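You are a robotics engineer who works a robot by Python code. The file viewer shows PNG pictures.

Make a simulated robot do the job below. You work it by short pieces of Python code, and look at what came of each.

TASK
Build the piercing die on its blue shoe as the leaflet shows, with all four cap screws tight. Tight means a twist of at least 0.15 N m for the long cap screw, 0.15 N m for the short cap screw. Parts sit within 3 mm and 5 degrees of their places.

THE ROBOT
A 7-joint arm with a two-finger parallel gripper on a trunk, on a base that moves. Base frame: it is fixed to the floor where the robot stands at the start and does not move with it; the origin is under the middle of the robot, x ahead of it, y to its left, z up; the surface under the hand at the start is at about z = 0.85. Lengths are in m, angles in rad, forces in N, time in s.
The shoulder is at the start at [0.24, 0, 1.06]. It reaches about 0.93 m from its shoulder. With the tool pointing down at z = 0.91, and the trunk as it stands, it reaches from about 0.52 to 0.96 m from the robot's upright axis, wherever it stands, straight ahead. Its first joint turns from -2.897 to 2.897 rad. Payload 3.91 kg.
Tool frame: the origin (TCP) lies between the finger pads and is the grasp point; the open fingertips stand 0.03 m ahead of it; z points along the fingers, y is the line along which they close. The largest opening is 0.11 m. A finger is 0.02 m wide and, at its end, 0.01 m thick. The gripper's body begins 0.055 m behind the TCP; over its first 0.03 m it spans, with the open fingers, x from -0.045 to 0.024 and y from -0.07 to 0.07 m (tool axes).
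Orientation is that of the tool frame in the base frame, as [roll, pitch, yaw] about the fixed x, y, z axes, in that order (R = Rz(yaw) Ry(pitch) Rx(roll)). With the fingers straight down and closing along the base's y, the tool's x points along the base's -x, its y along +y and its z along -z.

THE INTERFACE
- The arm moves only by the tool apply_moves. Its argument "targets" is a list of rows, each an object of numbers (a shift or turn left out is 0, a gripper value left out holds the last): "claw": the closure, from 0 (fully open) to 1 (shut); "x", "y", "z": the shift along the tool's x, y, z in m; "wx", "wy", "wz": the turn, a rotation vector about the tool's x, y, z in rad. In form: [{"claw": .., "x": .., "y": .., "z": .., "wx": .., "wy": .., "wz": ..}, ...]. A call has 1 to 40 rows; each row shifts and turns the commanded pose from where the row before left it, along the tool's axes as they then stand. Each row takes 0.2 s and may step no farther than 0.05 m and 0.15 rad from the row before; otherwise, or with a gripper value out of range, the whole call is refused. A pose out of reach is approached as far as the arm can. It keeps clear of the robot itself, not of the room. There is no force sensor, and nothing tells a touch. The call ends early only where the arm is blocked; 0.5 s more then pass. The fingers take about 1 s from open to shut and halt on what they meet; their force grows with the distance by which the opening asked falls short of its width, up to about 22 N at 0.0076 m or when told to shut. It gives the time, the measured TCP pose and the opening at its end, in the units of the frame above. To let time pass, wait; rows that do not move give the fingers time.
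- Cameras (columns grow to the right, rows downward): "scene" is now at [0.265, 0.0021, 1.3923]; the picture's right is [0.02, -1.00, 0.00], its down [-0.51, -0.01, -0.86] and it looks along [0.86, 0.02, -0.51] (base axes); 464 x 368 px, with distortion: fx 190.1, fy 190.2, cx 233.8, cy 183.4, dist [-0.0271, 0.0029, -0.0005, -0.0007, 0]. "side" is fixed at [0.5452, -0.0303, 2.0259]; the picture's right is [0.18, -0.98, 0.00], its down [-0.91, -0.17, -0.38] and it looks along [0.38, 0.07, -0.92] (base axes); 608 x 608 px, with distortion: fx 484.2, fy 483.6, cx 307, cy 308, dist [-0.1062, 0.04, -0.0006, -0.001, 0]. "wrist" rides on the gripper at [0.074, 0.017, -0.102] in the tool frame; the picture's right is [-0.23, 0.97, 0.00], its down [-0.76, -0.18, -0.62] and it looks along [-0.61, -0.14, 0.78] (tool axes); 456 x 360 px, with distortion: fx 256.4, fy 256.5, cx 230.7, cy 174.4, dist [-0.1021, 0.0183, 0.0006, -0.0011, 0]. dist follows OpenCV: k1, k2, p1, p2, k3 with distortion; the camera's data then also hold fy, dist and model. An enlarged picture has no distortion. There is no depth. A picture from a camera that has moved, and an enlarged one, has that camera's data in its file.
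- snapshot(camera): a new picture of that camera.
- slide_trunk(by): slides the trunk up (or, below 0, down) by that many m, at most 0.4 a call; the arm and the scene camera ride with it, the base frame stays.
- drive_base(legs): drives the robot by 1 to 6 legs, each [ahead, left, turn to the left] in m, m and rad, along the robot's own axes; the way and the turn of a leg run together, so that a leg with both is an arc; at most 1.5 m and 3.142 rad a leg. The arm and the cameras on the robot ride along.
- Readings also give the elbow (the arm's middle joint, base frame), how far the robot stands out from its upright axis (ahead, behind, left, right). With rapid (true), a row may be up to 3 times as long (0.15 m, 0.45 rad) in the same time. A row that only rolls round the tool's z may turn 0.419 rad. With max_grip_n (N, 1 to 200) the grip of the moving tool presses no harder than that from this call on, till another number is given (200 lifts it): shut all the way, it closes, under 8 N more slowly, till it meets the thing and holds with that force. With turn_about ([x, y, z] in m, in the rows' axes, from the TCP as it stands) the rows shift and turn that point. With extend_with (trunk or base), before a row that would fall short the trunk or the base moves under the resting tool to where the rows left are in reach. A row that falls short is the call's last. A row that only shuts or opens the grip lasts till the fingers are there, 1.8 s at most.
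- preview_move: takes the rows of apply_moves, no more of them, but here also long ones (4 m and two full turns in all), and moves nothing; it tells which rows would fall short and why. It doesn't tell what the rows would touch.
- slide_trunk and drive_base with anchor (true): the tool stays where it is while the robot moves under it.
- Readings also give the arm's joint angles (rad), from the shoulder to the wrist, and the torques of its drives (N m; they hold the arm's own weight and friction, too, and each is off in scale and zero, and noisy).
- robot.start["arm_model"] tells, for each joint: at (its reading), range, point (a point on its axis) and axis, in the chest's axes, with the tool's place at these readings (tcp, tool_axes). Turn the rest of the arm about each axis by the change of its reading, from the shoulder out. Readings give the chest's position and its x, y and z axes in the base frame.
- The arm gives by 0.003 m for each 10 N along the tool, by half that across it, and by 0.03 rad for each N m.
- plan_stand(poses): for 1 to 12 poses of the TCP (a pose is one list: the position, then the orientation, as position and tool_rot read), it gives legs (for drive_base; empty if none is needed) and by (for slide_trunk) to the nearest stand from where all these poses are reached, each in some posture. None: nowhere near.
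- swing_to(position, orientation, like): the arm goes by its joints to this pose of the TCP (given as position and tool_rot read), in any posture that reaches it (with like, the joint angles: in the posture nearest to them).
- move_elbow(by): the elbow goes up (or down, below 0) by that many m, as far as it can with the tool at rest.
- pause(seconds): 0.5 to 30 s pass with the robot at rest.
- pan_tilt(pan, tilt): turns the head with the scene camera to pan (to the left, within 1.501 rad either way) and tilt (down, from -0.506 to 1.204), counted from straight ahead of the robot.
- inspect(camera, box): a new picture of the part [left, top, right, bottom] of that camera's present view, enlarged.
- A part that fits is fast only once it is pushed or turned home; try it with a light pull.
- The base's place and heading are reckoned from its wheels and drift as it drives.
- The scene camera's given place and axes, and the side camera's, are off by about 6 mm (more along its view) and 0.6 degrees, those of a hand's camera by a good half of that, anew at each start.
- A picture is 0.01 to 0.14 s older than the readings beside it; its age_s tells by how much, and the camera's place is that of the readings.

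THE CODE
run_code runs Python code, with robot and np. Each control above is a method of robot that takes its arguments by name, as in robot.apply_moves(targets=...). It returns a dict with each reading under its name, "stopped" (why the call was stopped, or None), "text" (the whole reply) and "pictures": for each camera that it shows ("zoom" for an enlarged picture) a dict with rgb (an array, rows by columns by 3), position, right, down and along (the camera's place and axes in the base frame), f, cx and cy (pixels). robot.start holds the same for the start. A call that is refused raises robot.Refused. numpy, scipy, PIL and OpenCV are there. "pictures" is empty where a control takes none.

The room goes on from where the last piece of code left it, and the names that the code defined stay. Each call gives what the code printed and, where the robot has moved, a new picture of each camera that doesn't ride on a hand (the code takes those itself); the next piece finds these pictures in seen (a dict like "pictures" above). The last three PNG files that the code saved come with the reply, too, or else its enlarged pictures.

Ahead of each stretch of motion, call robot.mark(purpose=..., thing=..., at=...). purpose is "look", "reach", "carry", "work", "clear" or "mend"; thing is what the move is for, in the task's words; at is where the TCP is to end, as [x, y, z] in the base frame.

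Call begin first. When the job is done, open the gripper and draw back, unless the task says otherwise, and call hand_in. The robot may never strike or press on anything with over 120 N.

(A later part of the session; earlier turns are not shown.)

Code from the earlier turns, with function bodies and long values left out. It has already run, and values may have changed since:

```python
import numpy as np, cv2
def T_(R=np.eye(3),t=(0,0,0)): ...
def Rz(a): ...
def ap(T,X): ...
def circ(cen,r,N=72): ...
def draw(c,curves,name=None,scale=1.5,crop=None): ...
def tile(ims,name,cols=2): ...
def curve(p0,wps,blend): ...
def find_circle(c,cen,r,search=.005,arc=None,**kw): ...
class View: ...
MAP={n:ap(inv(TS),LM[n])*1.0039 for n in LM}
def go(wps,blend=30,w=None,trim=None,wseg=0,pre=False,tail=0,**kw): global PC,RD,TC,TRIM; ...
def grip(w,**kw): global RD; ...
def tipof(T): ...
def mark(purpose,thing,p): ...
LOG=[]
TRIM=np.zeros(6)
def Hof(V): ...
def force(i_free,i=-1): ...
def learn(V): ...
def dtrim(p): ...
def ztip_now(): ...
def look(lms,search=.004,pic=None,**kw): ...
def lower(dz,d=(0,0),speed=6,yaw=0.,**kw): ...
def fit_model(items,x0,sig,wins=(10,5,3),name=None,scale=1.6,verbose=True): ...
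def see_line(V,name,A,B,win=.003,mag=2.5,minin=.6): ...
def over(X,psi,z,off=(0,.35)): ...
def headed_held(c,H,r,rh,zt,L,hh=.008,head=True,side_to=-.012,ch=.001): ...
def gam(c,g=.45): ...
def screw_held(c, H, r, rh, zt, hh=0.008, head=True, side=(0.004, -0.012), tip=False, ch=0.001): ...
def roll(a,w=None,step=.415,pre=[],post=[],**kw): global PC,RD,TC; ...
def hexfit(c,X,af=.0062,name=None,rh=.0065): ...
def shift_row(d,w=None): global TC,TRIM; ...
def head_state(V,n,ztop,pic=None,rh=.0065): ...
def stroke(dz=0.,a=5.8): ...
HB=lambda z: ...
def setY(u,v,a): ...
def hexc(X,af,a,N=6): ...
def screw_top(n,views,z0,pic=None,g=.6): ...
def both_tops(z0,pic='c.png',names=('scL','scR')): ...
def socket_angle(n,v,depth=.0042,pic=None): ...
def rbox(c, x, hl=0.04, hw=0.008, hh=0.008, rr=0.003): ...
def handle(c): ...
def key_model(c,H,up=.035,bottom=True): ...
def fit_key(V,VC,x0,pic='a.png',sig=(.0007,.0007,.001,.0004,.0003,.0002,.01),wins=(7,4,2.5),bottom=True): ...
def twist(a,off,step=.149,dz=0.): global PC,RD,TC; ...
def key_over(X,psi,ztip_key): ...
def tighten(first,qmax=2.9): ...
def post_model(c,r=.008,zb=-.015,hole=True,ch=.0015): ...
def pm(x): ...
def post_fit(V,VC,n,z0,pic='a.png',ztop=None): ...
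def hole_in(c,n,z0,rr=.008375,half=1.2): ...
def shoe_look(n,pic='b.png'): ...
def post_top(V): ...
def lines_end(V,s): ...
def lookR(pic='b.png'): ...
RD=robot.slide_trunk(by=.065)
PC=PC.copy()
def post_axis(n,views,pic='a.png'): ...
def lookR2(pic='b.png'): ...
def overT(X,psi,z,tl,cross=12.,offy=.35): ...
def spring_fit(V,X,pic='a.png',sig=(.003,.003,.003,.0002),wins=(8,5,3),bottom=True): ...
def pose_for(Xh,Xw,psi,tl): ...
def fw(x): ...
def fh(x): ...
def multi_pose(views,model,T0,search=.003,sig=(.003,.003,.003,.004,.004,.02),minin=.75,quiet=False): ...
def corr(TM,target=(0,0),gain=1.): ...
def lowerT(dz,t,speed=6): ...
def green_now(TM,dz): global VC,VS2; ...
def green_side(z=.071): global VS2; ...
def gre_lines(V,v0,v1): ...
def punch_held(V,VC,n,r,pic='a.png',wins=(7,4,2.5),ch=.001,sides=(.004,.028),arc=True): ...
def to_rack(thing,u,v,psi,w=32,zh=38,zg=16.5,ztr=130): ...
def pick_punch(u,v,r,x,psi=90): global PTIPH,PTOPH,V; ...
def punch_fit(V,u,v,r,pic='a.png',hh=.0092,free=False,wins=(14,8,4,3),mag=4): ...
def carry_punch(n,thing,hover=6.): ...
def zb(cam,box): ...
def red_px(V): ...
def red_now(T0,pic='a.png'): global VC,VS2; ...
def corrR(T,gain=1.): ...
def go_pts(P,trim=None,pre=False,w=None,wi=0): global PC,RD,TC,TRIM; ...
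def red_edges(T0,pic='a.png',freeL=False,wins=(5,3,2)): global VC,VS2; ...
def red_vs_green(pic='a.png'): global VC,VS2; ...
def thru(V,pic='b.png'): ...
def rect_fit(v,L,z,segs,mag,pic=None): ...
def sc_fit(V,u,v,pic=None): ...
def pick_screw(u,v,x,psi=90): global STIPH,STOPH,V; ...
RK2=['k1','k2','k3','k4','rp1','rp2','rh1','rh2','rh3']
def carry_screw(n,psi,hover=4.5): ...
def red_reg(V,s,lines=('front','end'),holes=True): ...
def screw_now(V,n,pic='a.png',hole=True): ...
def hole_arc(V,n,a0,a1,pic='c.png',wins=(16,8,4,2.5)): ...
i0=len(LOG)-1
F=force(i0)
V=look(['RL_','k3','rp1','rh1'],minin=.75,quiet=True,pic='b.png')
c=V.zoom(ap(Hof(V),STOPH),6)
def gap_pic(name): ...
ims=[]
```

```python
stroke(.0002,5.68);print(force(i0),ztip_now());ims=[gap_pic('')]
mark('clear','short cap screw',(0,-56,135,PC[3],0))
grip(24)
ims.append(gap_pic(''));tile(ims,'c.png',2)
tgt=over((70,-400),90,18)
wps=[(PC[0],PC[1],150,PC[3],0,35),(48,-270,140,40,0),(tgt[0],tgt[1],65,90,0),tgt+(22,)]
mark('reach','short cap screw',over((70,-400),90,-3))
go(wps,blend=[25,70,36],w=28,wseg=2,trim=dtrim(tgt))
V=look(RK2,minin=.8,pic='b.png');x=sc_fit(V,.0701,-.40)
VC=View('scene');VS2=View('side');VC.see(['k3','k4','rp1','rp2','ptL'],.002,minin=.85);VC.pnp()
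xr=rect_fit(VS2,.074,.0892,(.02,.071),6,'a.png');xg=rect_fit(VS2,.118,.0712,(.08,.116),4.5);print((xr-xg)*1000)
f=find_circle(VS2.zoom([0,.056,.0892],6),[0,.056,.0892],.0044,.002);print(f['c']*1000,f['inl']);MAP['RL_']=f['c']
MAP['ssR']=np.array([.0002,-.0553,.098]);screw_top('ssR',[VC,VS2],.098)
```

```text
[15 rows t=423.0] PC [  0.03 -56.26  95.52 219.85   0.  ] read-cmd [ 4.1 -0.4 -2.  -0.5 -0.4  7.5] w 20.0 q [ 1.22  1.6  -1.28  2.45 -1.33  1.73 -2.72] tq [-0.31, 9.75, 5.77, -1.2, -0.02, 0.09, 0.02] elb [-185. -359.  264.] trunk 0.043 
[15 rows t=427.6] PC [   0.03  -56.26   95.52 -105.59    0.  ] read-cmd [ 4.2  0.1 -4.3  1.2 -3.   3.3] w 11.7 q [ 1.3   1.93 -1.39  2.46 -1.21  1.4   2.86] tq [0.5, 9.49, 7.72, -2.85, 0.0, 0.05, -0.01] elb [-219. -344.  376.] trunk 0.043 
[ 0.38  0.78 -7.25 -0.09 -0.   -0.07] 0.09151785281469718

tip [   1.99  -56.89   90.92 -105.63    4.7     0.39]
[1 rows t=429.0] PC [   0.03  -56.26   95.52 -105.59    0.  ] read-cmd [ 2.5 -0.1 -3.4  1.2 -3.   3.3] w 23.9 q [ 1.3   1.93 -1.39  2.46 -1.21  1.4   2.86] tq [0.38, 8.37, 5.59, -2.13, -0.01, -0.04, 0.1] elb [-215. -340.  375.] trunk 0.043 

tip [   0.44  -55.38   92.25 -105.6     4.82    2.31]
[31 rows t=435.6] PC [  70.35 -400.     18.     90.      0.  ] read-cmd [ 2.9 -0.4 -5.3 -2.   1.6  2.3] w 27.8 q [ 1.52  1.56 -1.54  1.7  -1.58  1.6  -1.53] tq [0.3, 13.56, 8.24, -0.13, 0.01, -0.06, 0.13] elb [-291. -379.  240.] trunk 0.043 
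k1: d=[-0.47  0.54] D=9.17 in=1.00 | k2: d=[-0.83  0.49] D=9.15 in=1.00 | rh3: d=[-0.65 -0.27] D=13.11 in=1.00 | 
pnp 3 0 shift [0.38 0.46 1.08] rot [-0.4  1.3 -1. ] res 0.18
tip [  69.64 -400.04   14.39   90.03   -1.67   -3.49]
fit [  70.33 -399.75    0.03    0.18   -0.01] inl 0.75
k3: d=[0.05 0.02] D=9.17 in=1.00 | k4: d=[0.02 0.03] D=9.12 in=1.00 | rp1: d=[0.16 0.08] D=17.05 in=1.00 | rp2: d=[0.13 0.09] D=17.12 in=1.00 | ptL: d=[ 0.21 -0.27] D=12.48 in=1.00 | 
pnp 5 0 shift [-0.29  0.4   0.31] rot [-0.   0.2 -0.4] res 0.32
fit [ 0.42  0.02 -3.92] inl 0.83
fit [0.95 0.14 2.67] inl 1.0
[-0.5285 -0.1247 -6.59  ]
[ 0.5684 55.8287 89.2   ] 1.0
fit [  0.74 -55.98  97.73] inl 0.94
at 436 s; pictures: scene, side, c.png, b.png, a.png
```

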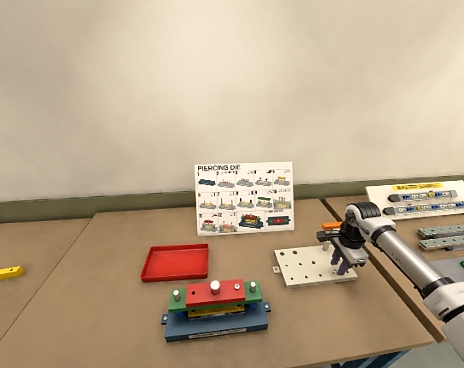

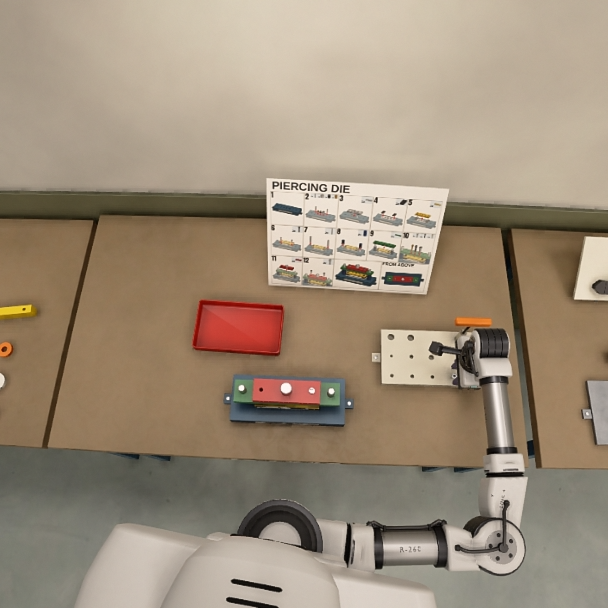

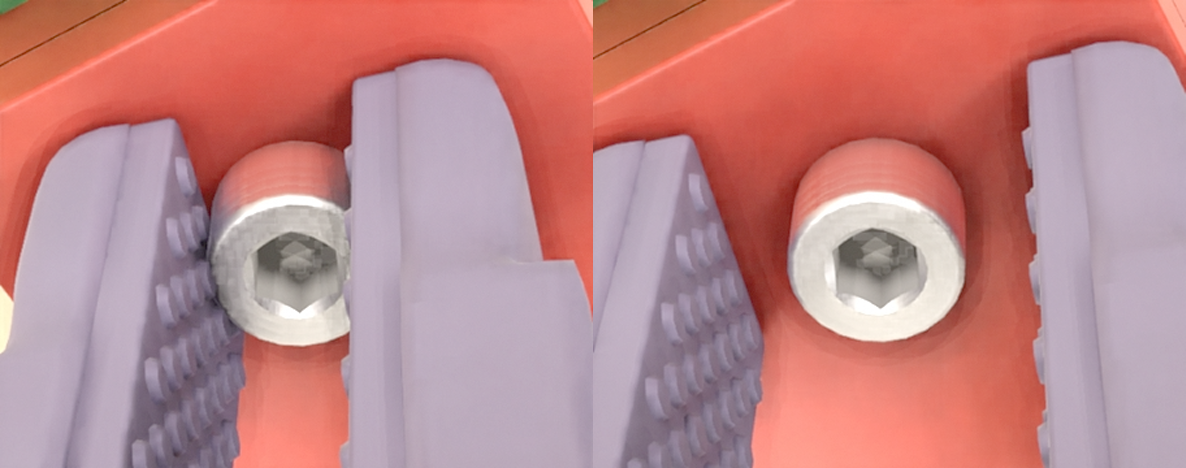

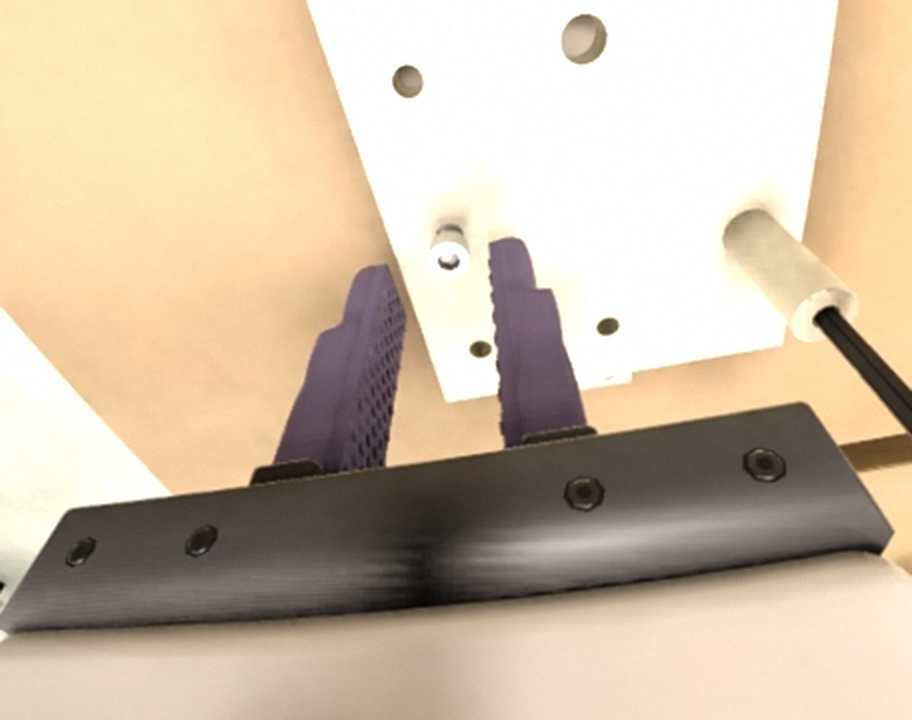

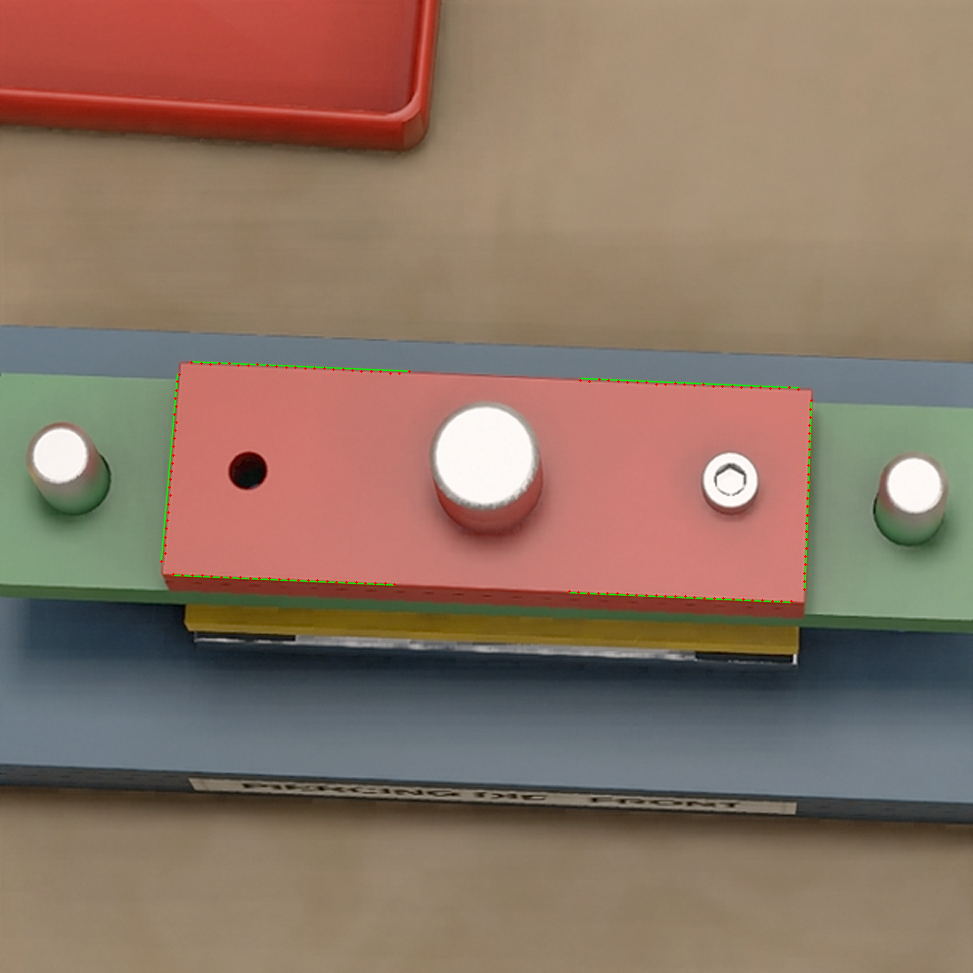

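```python
pick_screw(.0701,-.40,x)
def carry_screw(n,psi,hover=5.):
    X=MAP[n]*1000;tgt=over(X,psi,X[2]+hover-STIPH[2]*1000,off=STIPH[:2]*1000);p0=PC.copy()
    mark('carry','short cap screw',over(X,psi,96))
    wps=[(p0[0],p0[1],p0[2]+22,p0[3],0,8),(p0[0]-10,p0[1]+45,160,p0[3]+26,0),(tgt[0],tgt[1],175,psi,0),tgt+(20,)]
    print(np.round(curve(PC,wps,[4,70,30])[0]).tolist())
    go(wps,blend=[4,70,30],trim=dtrim(tgt))
carry_screw('RL_',242)
V=look([],pic='b.png')
X=MAP['RL_'];draw(gam(V.zoom(X+[0,0,.008],4),.6),[circ(X,.0044)],'a.png',2);
```

```text
[3 rows t=436.6] PC [  70.71 -399.57   -3.     90.      0.  ] read-cmd [ 3.7 -0.8 -3.3 -4.   1.6  1.7] w 27.8 q [ 1.51  1.54 -1.57  1.7  -1.6   1.58 -1.53] tq [-0.16, 13.23, 7.91, -0.14, 0.01, -0.11, 0.13] elb [-290. -378.  233.] trunk 0.043 
pnp 3 0 shift [ 0.97 -0.27  0.47] rot [ 0.2 -0.3  0.6] res 0.22
tip [  71.64 -399.55   -1.8    89.97   -2.35   -6.37]
fit [  70.35 -399.61    0.13    0.12   -0.01] inl 0.8
[-0.8078  0.0642  0.    ]
[2 rows t=437.8] PC [  70.71 -399.57   -3.     90.      0.  ] read-cmd [ 4.6 -0.9 -3.5 -4.   1.6  1.7] w 11.8 q [ 1.51  1.54 -1.57  1.7  -1.6   1.58 -1.53] tq [-0.06, 13.62, 8.29, -0.16, 0.08, 0.03, 0.09] elb [-290. -378.  233.] trunk 0.043 
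pnp 2 0 shift [ 0.93 -0.23  0.47] rot [ 0.  -0.2  0.4] res 0.06
tip [  71.69 -399.56   -1.98   89.98   -2.4    -6.59]
fit [  70.3  -399.66    1.35    0.1    -0.01] inl 0.58
[-0.0313  0.0521  4.7769] [  0.0915   1.3252 -29.0206]
[[71.0, -400.0, 4.0, 90.0, 0.0], [71.0, -400.0, 12.0, 90.0, 0.0], [70.0, -398.0, 22.0, 91.0, 0.0], [69.0, -392.0, 43.0, 94.0, 0.0], [66.0, -380.0, 82.0, 102.0, 0.0], [63.0, -364.0, 121.0, 110.0, 0.0], [59.0, -343.0, 144.0, 118.0, 0.0], [56.0, -319.0, 156.0, 126.0, 0.0], [52.0, -294.0, 162.0, 135.0, 0.0], [48.0, -267.0, 163.0, 143.0, 0.0], [44.0, -240.0, 164.0, 151.0, 0.0], [40.0, -213.0, 165.0, 160.0, 0.0], [36.0, -186.0, 166.0, 168.0, 0.0], [31.0, -158.0, 167.0, 176.0, 0.0], [27.0, -131.0, 168.0, 184.0, 0.0], [23.0, -104.0, 169.0, 193.0, 0.0], [19.0, -77.0, 170.0, 201.0, 0.0], [15.0, -50.0, 171.0, 209.0, 0.0], [11.0, -23.0, 172.0, 218.0, 0.0], [7.0, 4.0, 173.0, 226.0, 0.0], [4.0, 25.0, 174.0, 232.0, 0.0], [2.0, 41.0, 172.0, 237.0, 0.0], [-0.0, 55.0, 157.0, 241.0, 0.0], [-1.0, 57.0, 136.0, 242.0, 0.0], [-1.0, 57.0, 123.0, 242.0, 0.0]]
[25 rows t=443.2] PC [ -0.56  56.53 123.22 242.     0.  ] read-cmd [ 3.1  1.9 -3.5 -0.7 -1.4  2.6] w 11.8 q [ 0.86  1.77 -1.25  2.41 -1.2   1.63 -2.78] tq [0.58, 9.07, 6.09, -1.99, 0.05, -0.01, 0.15] elb [ -76. -294.  320.] trunk 0.043 

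tip [   0.52   59.37  122.05 -117.92    3.25   -0.53]
at 443 s; pictures: scene, side, c.png, b.png, a.png
```

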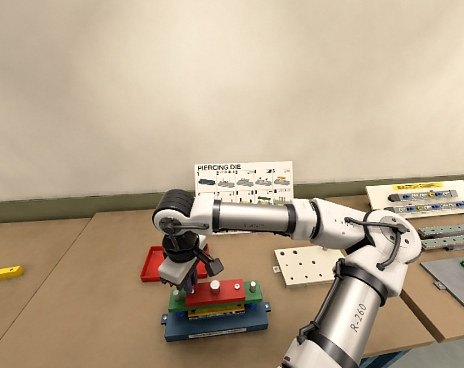

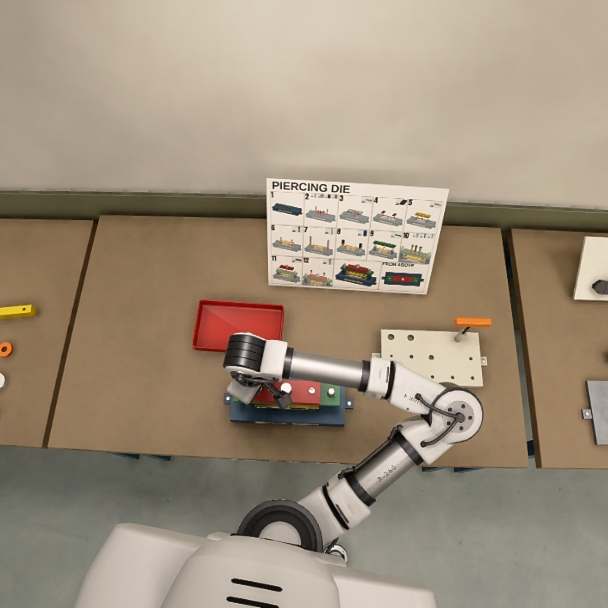

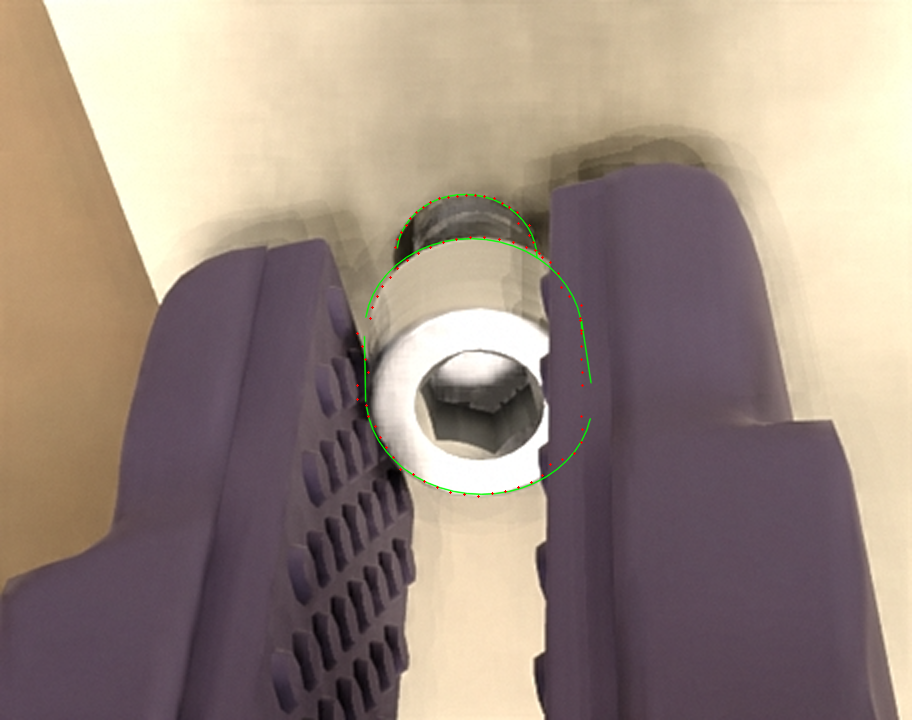

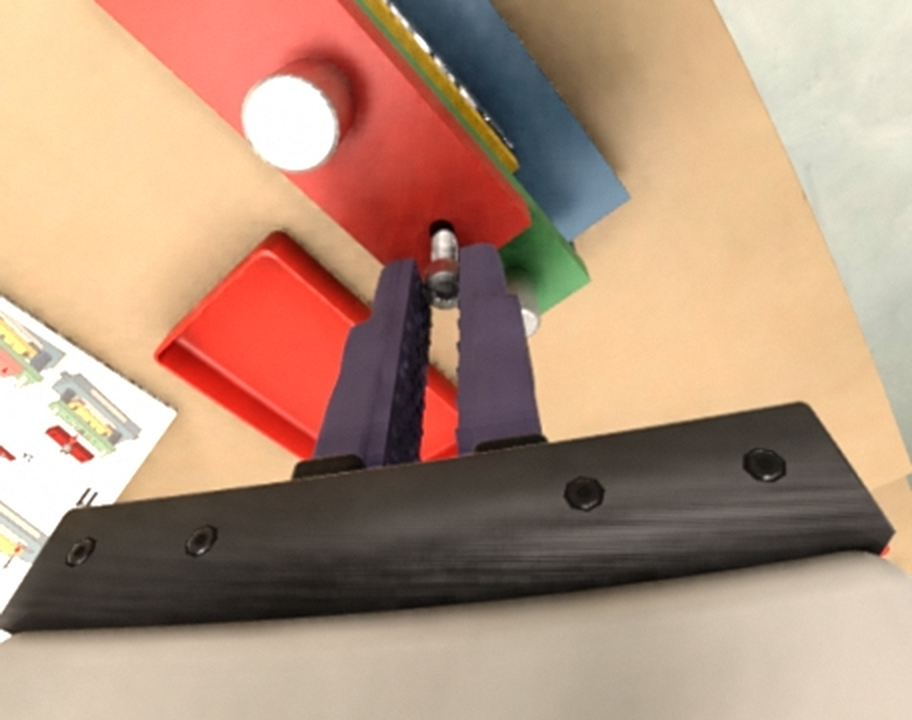

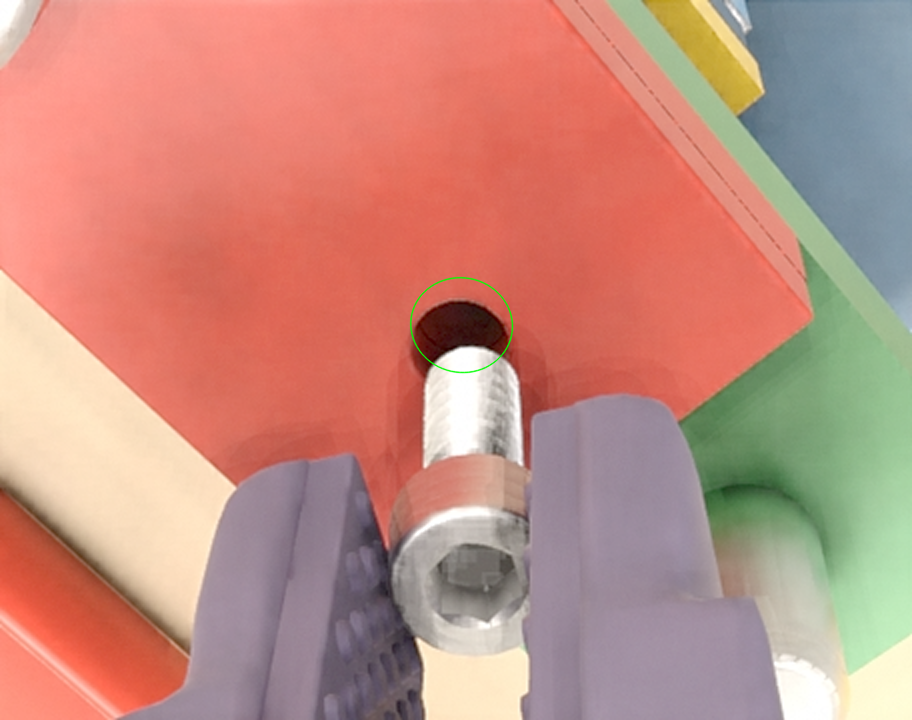

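```python
TRP=T_(Rz(np.pi/2-.0039),[.00038,-.00015,.0892])
def regL(V,first=False):
    V.obs={};V.lines={}
    see_line(V,'rrear',ap(TRP,[-.01,-.025,0]),ap(TRP,[.04,-.025,0]),win=.004,mag=2.8)
    see_line(V,'sfront',[-.0548,.07,0],[-.0548,.125,0],win=.004,mag=3.5)
    see_line(V,'send',[-.05,.1347,0],[-.03,.1347,0],win=.004,mag=5)
    V.pnp();print(np.round(tipof(V.tool()),2))
regL(V)
hole_arc(V,'RL_',-1.5,1.5,wins=(12,6,3))
xs,B=screw_now(V,'RL_')
```

```text
rrear [ 1.33 -0.01] [ 1.33 -0.  ] 0.8 | sfront [1.18 0.  ] [1.5 0. ] 1.0 | send [-0.   1.6] [0.  1.6] 1.0 | pnp 0 3 shift [-1.13 -1.39 -0.25] rot [ 0.4  0.7 -0.8] res 0.73
[  -0.71   58.01  121.77 -117.86    2.92   -0.8 ]
fit [ 0.75 55.89] inl 0.77
hole seen at [0.18 0.06]
pnp 1 3 shift [-1.54 -1.56 -0.19] rot [-0.8  0.2 -1.6] res 0.82
[  -0.94   57.89  121.93 -117.85    4.4    -0.47]
fit [ -0.05   1.27 -29.02   0.01  -1.1 ] inl 0.82
tip-hole [-0.23  1.5   3.72] top-hole [-1.36  2.02 37.51]
at 443 s; pictures: c.png, a.png
```

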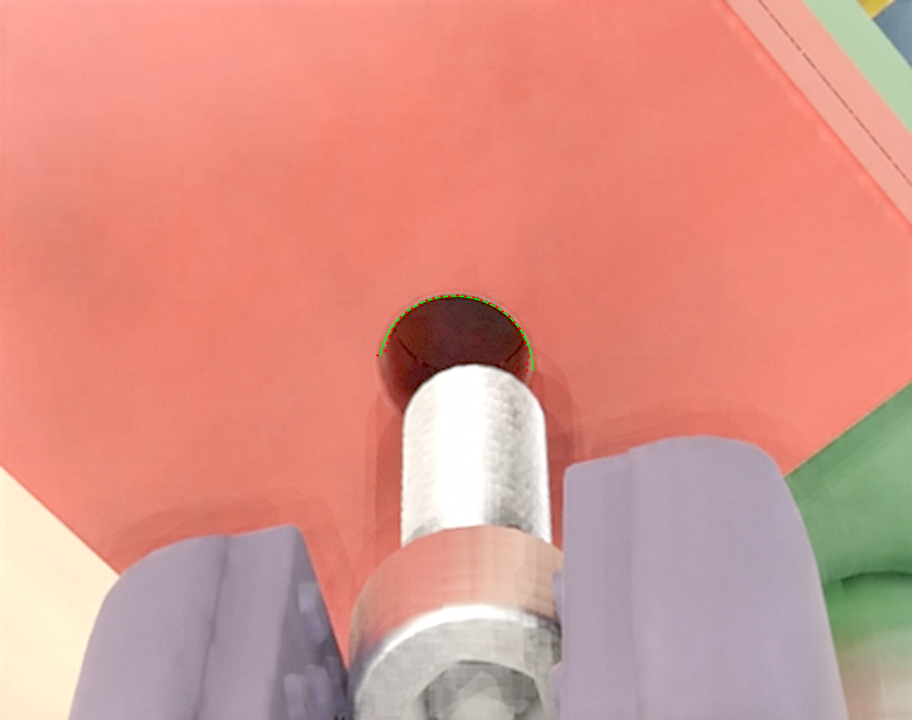

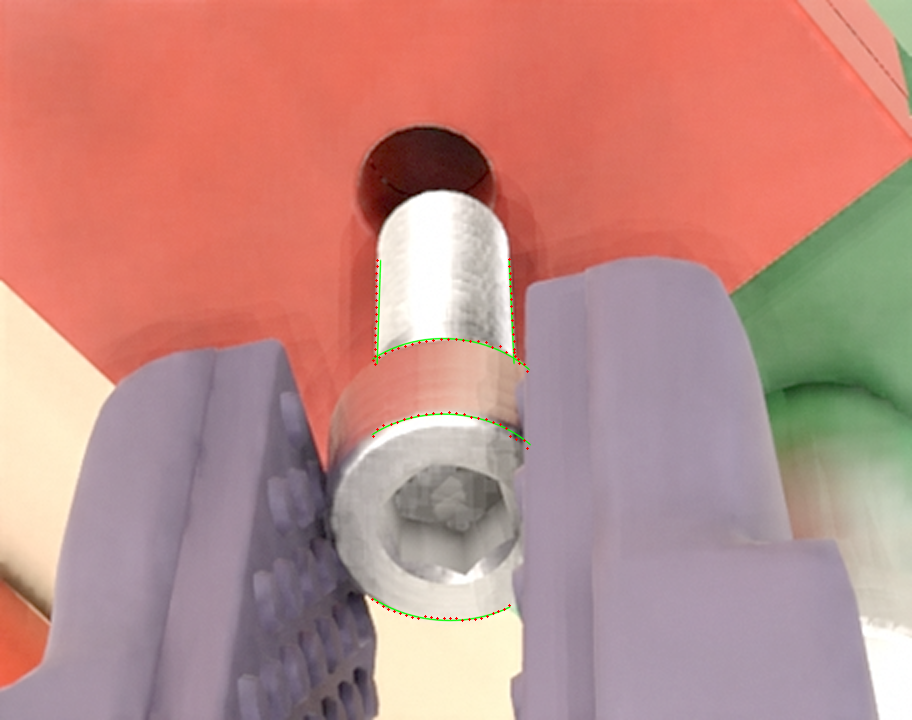

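```python
learn(V);i0=len(LOG)-1
lower(9,d=(.0002,-.0016),speed=2.5);F=force(i0);print(F,ztip_now())
if F[2]<3.5:
    p=PC.copy();go([(p[0],p[1],p[2]-17.6,p[3],0,5)],trim=TRIM+[.0009,-.0001,0,0,0,0]);print(force(i0),ztip_now())
V=look([],pic='b.png');regL(V);print('top',ap(Hof(V),STOPH)*1000)
c=V.zoom(ap(Hof(V),STOPH),6);draw(gam(c,.6),[circ(ap(Hof(V),STOPH-[0,0,.0003]),.0063)],'a.png',1.5);
```

```text
[4 rows t=444.2] PC [ -0.56  56.53 114.22 242.     0.  ] read-cmd [ 4.1  0.2 -4.2 -0.7 -1.4  2.6] w 11.8 q [ 0.86  1.75 -1.27  2.42 -1.23  1.62 -2.78] tq [0.19, 9.18, 6.06, -1.89, 0.04, -0.02, 0.09] elb [ -78. -293.  315.] trunk 0.043 
[ 0.01 -0.3   0.15  0.05  0.01 -0.06] 0.11211773003535952
[4 rows t=445.3] PC [ -0.56  56.53  96.62 242.     0.  ] read-cmd [ 1.9  0.7  0.7  1.  -4.6 -0.4] w 11.7 q [ 0.87  1.74 -1.33  2.44 -1.28  1.6  -2.78] tq [0.09, 8.87, 3.47, -0.6, 0.55, 0.06, 0.13] elb [ -76. -297.  313.] trunk 0.043 
[ 1.82 -0.2   7.73  0.06 -0.05 -0.02] 0.0994180205934023

tip [   1.06   56.48   98.76 -117.95    6.74    0.02]
rrear [ 1.12 -0.  ] [ 0.91 -0.  ] 0.62 | sfront [0.9 0. ] [ 1.05 -0.  ] 1.0 | send [-0.    0.84] [-0.   0.9] 1.0 | pnp 0 3 shift [-0.9  -0.86 -0.15] rot [-0.   0.3  0.3] res 0.73
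[   0.13   55.66   98.61 -117.95    6.45    0.31]
top [  0.1554  55.6607 103.3854]
at 445 s; pictures: scene, side, b.png, a.png
```

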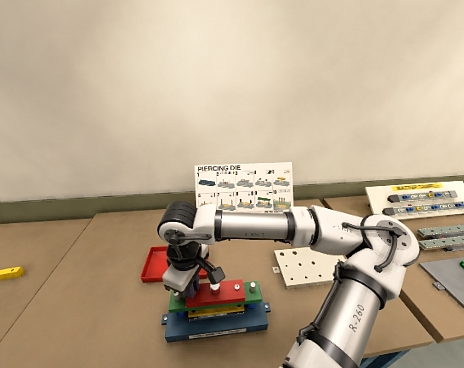

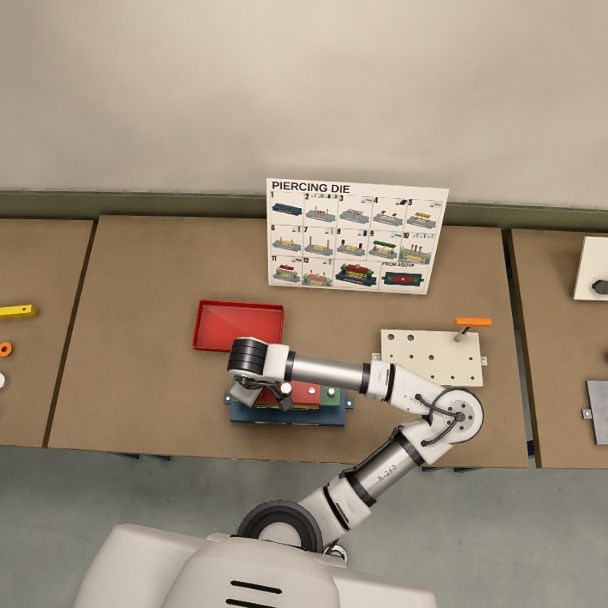

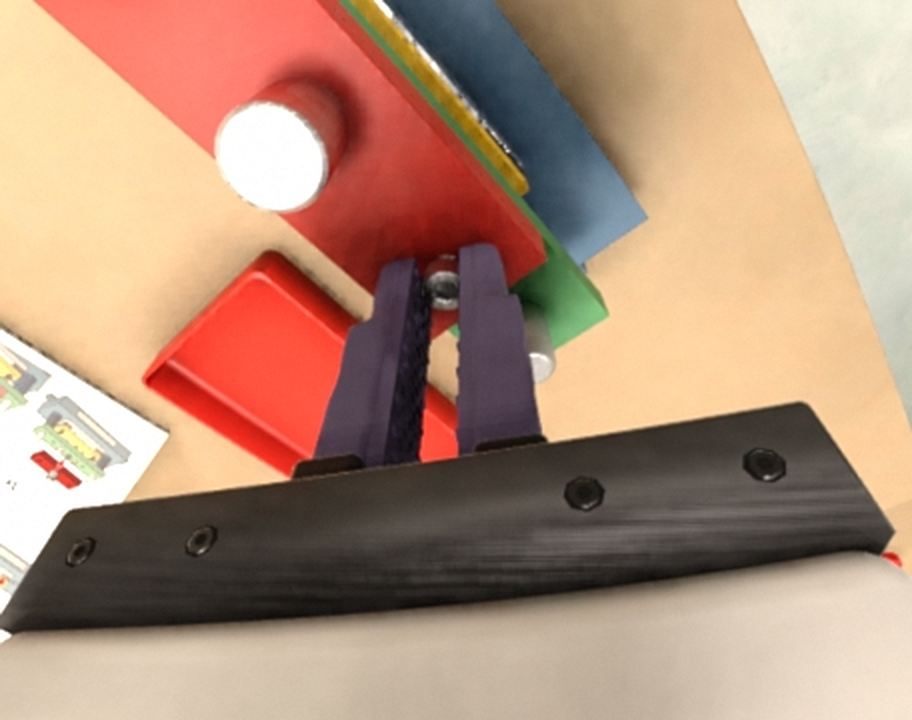

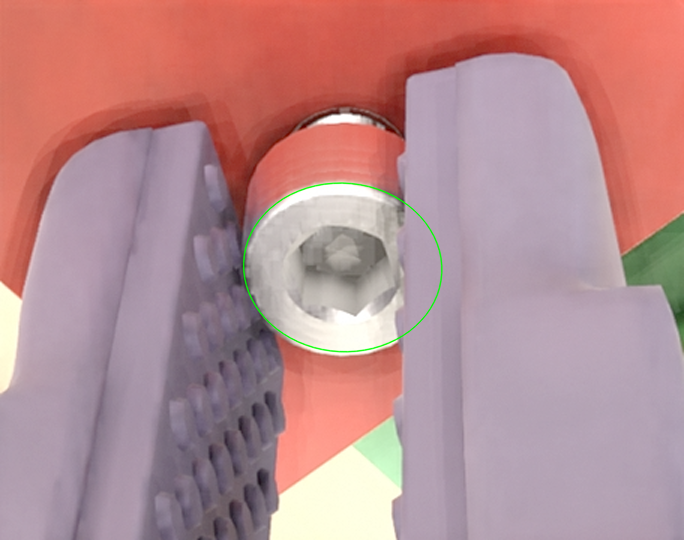

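```python
mark('work','short cap screw',over(MAP['RL_']*1000,242,92))
roll(5.72,pre=shift_row([.0002,.0004,0]));print(force(i0),ztip_now())
V=look([],pic='b.png')
c=V.zoom(ap(Hof(V),STOPH),6);draw(gam(c,.6),[circ(ap(Hof(V),STOPH-[0,0,.0003]),.0063)],'a.png',1.5);
```

```text
[15 rows t=448.8] PC [ -0.56  56.53  96.62 -85.73   0.  ] read-cmd [ 2.6 -0.  -2.8 -1.6 -5.7  3.5] w 11.8 q [ 0.9   1.92 -1.38  2.44 -1.2   1.42  2.88] tq [-0.17, 8.54, 4.4, -1.73, 0.38, 0.01, 0.04] elb [ -94. -287.  372.] trunk 0.043 
[-0.28 -0.31  4.28  0.02 -0.29 -0.09] 0.09591822115161715

tip [  1.48  56.45  95.82 -85.59   7.8   -2.59]
at 449 s; pictures: scene, side, b.png, a.png
```

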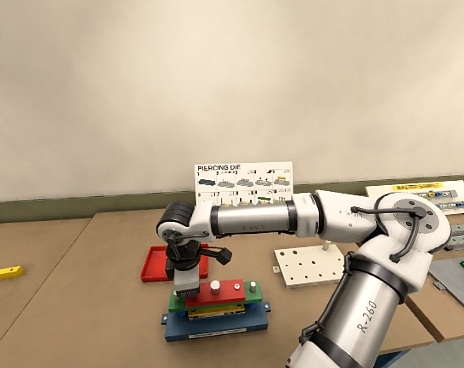

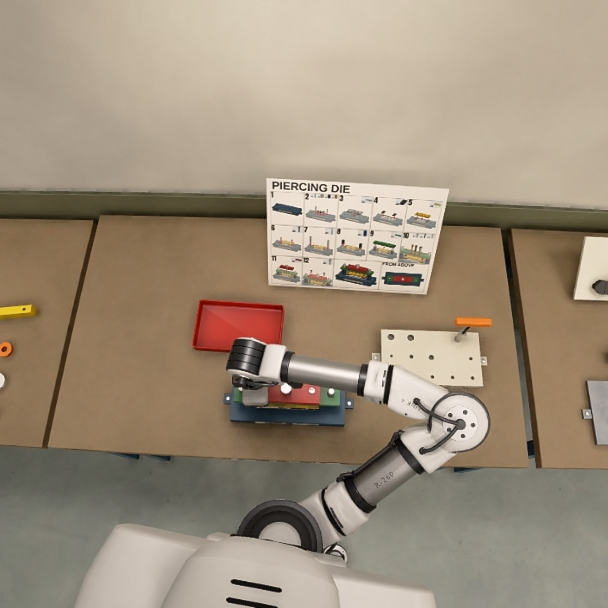

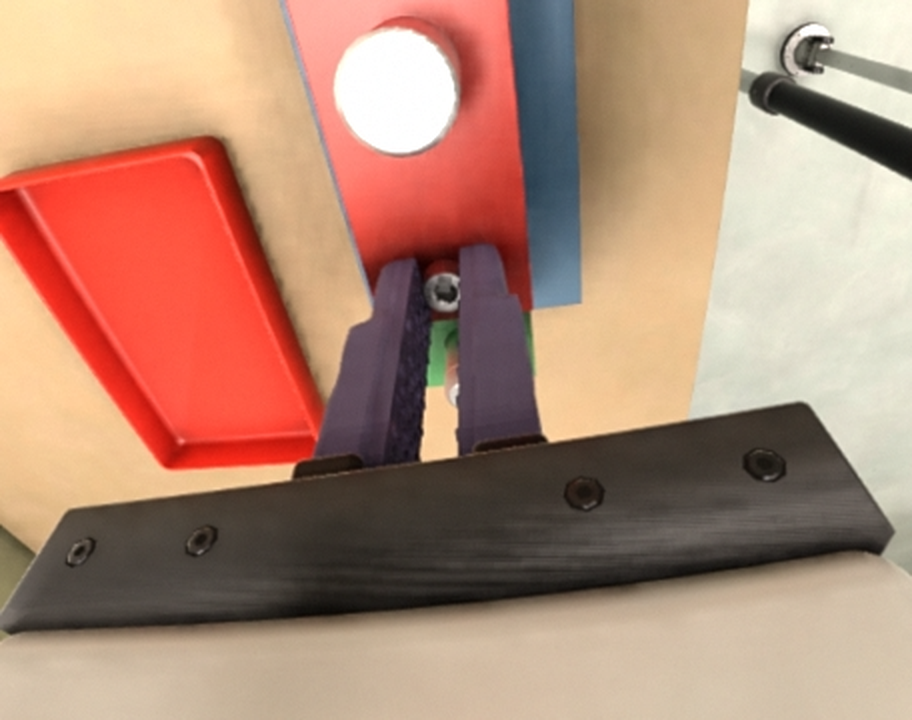

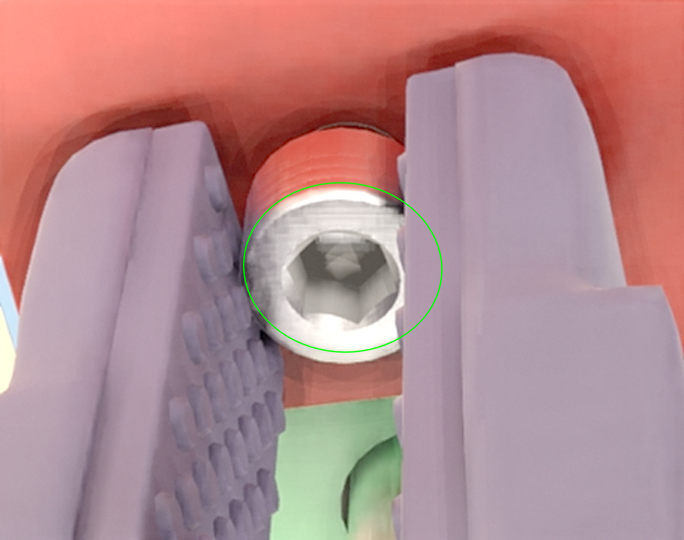

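```python
ims=[]
for dz in (-.0012,-.0006,-.0003):
    stroke(dz,5.68);print(force(i0),ztip_now());ims.append(gap_pic(''))
    if RD['stopped'] or RD['gripper_width']<.011: break
tile(ims,'a.png',2)
```

```text
[15 rows t=453.3] PC [ -0.56  56.53  96.62 239.71   0.  ] read-cmd [ 2.2 -0.4 -5.1  1.2  0.   0.6] w 19.9 q [ 0.82  1.58 -1.28  2.44 -1.34  1.75 -2.69] tq [0.0, 9.24, 6.05, -1.47, 0.08, 0.02, 0.07] elb [ -57. -292.  254.] trunk 0.043 
[15 rows t=457.9] PC [ -0.56  56.53  96.62 -85.73   0.  ] read-cmd [ 2.6  0.1 -4.1  0.9  1.7  0.5] w 12.1 q [ 0.9   1.92 -1.39  2.44 -1.21  1.42  2.89] tq [0.55, 9.67, 7.86, -2.79, 0.01, 0.13, 0.0] elb [ -99. -290.  368.] trunk 0.043 
[-0.1   0.57 -6.75  0.   -0.02 -0.14] 0.09341774503533931

tip [  2.18  56.32  91.93 -85.73   0.1    1.46]
[15 rows t=462.9] PC [ -0.56  56.53  96.62 239.71   0.  ] read-cmd [ 2.9  0.1 -3.1  0.8 -4.6  2.6] w 19.8 q [ 0.84  1.63 -1.3   2.44 -1.33  1.7  -2.7 ] tq [0.16, 9.23, 5.93, -1.29, 0.01, -0.03, 0.13] elb [ -67. -296.  273.] trunk 0.043 
[15 rows t=467.5] PC [ -0.56  56.53  96.62 -85.73   0.  ] read-cmd [ 2.3 -0.7 -5.5  0.8  2.7  1.5] w 12.3 q [ 0.91  1.96 -1.41  2.44 -1.19  1.37  2.87] tq [0.61, 9.45, 7.61, -2.89, -0.02, 0.14, 0.0] elb [-100. -287.  385.] trunk 0.043 
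[-0.39  0.69 -6.07 -0.01 -0.06 -0.14] 0.09141780781486718

tip [  1.17  56.38  91.65 -85.68   0.06   3.05]
[15 rows t=472.2] PC [ -0.56  56.53  96.62 239.71   0.  ] read-cmd [ 3.8 -1.  -2.8 -3.  -1.2  4.7] w 20.0 q [ 0.83  1.61 -1.28  2.43 -1.32  1.73 -2.7 ] tq [0.39, 9.45, 6.29, -1.27, 0.0, -0.05, 0.1] elb [ -63. -297.  261.] trunk 0.043 
[15 rows t=476.3] PC [ -0.56  56.53  96.62 -85.73   0.  ] read-cmd [ 2.9  1.2 -3.6 -1.1  1.5 -1.5] w 11.6 q [ 0.91  1.93 -1.4   2.44 -1.21  1.41  2.88] tq [0.38, 9.35, 6.89, -2.57, -0.04, -0.03, 0.09] elb [ -97. -292.  372.] trunk 0.043 
[-0.57 -0.11 -2.91  0.02 -0.03 -0.06] 0.09301774503533936

tip [  1.86  56.84  91.71 -85.74   0.78   1.13]
at 476 s; pictures: scene, side, a.png
```

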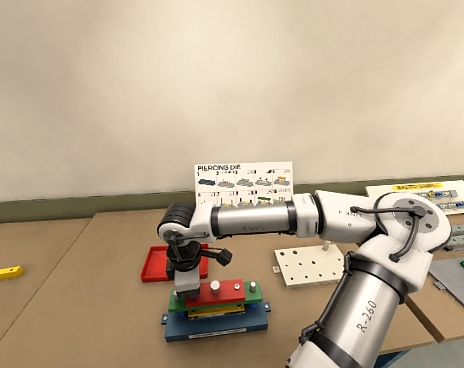

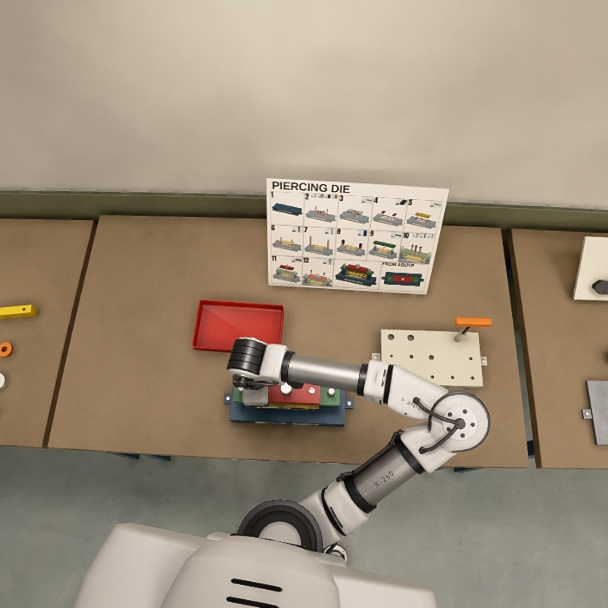

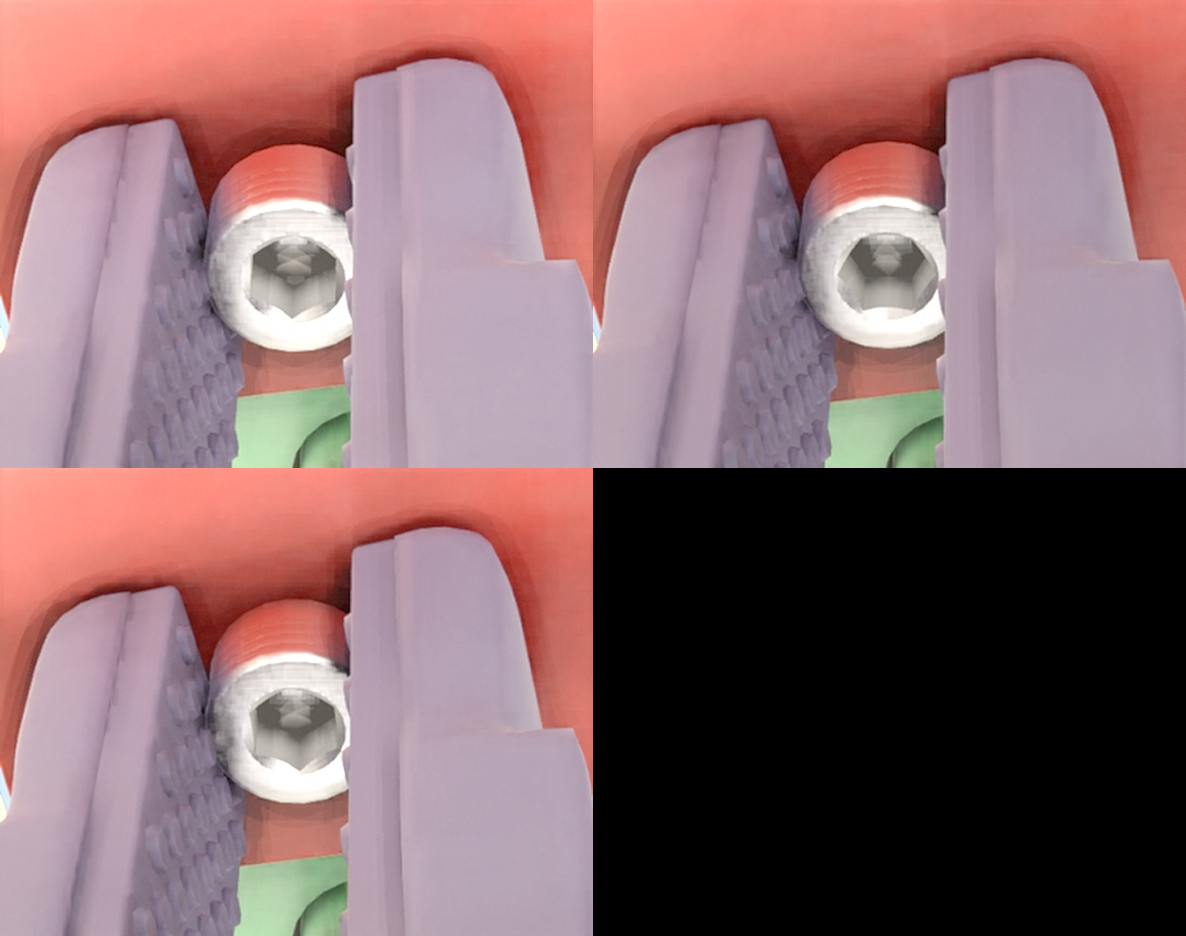

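```python
mark('clear','short cap screw',(0,56,140,PC[3],0))
grip(24)
tgt=(169.8,-420.05,132,-90,0)
mark('reach','hex key',(169.8,-420.05,98,-90,0))
go([(PC[0],PC[1],160,PC[3],0,35),(tgt[0],tgt[1],160,-90,0),tgt+(20,)],blend=[30,26],w=38,wseg=1,trim=dtrim(tgt))
V=look(RK2+['redF'][:0],minin=.8,pic='b.png')
VC=View('scene');VS2=View('side');VC.see(['k3','k4','rp1','rp2','ptL'],.002,minin=.85);VC.pnp()
MAP['ssL']=np.array([.0007,.056,.0977])
both_tops(.0977,names=('ssL','ssR'))
aL=socket_angle('ssL',VS2);aR=socket_angle('ssR',VS2)
c=V.zoom([.17,-.42,.11],1.6)
xh=fit_model([(c,handle(c))],[.1701,-.42005,.109,np.pi/2*0,.042,.009,.009,.003],[.002,.002,.0005,.03,1e-5,1e-5,1e-5,1e-5],wins=(14,7,3),name='a.png',scale=2)
```

```text
[1 rows t=477.7] PC [ -0.56  56.53  96.62 -85.73   0.  ] read-cmd [ 2.9  1.  -3.7 -1.1  1.5 -0.5] w 23.7 q [ 0.91  1.93 -1.4   2.44 -1.21  1.41  2.88] tq [-0.19, 8.52, 5.73, -2.0, 0.01, -0.02, 0.12] elb [ -97. -292.  372.] trunk 0.043 
[16 rows t=481.5] PC [ 169.8  -420.05  132.    -90.      0.  ] read-cmd [ 4.4  0.6 -3.4 -1.  -4.6  6.5] w 37.6 q [ 1.21  1.76 -1.5   1.25 -1.41  1.7   1.48] tq [-0.07, 16.09, 7.51, -0.85, 0.06, -0.03, 0.14] elb [-184. -355.  312.] trunk 0.043 
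k1: d=[1.61 1.74] D=9.14 in=1.00 | k2: d=[1.54 1.8 ] D=9.15 in=1.00 | k3: d=[1.51 1.43] D=9.01 in=1.00 | k4: d=[1.48 1.51] D=9.04 in=1.00 | rp1: d=[1.37 1.71] D=16.93 in=1.00 | rp2 FAIL (np.float64(0.57), np.float64(16.9)) | rh1 FAIL (np.float64(0.72), np.float64(7.7)) | rh2 FAIL (np.float64(0.51), np.float64(23.0)) | rh3: d=[1.41 1.7 ] D=13.05 in=1.00 | 
pnp 6 0 shift [-1.12 -1.84  0.28] rot [0.4 0.7 1.4] res 0.37
tip [ 170.18 -417.22  129.44  -89.64    6.09   -0.81]
k3: d=[ 0.05 -0.  ] D=9.14 in=1.00 | k4: d=[0.02 0.01] D=9.13 in=1.00 | rp1: d=[0.13 0.09] D=17.06 in=1.00 | rp2: d=[0.15 0.11] D=17.10 in=1.00 | ptL: d=[ 0.27 -0.24] D=12.44 in=1.00 | 
pnp 5 0 shift [-0.34  0.42  0.21] rot [ 0.1  0.2 -0.5] res 0.36
fit [ 0.58 56.08 97.6 ] inl 0.93
fit [  0.8  -55.99  97.61] inl 0.94
ssL socket corner at 23.7 peak 24 contrast 77.2
ssR socket corner at 2.9 peak 3 contrast 82.9
fit [ 170.2  -419.42  107.39    3.     42.      9.      9.      3.  ] inl 0.95
at 481 s; pictures: scene, side, b.png, c.png, a.png
```

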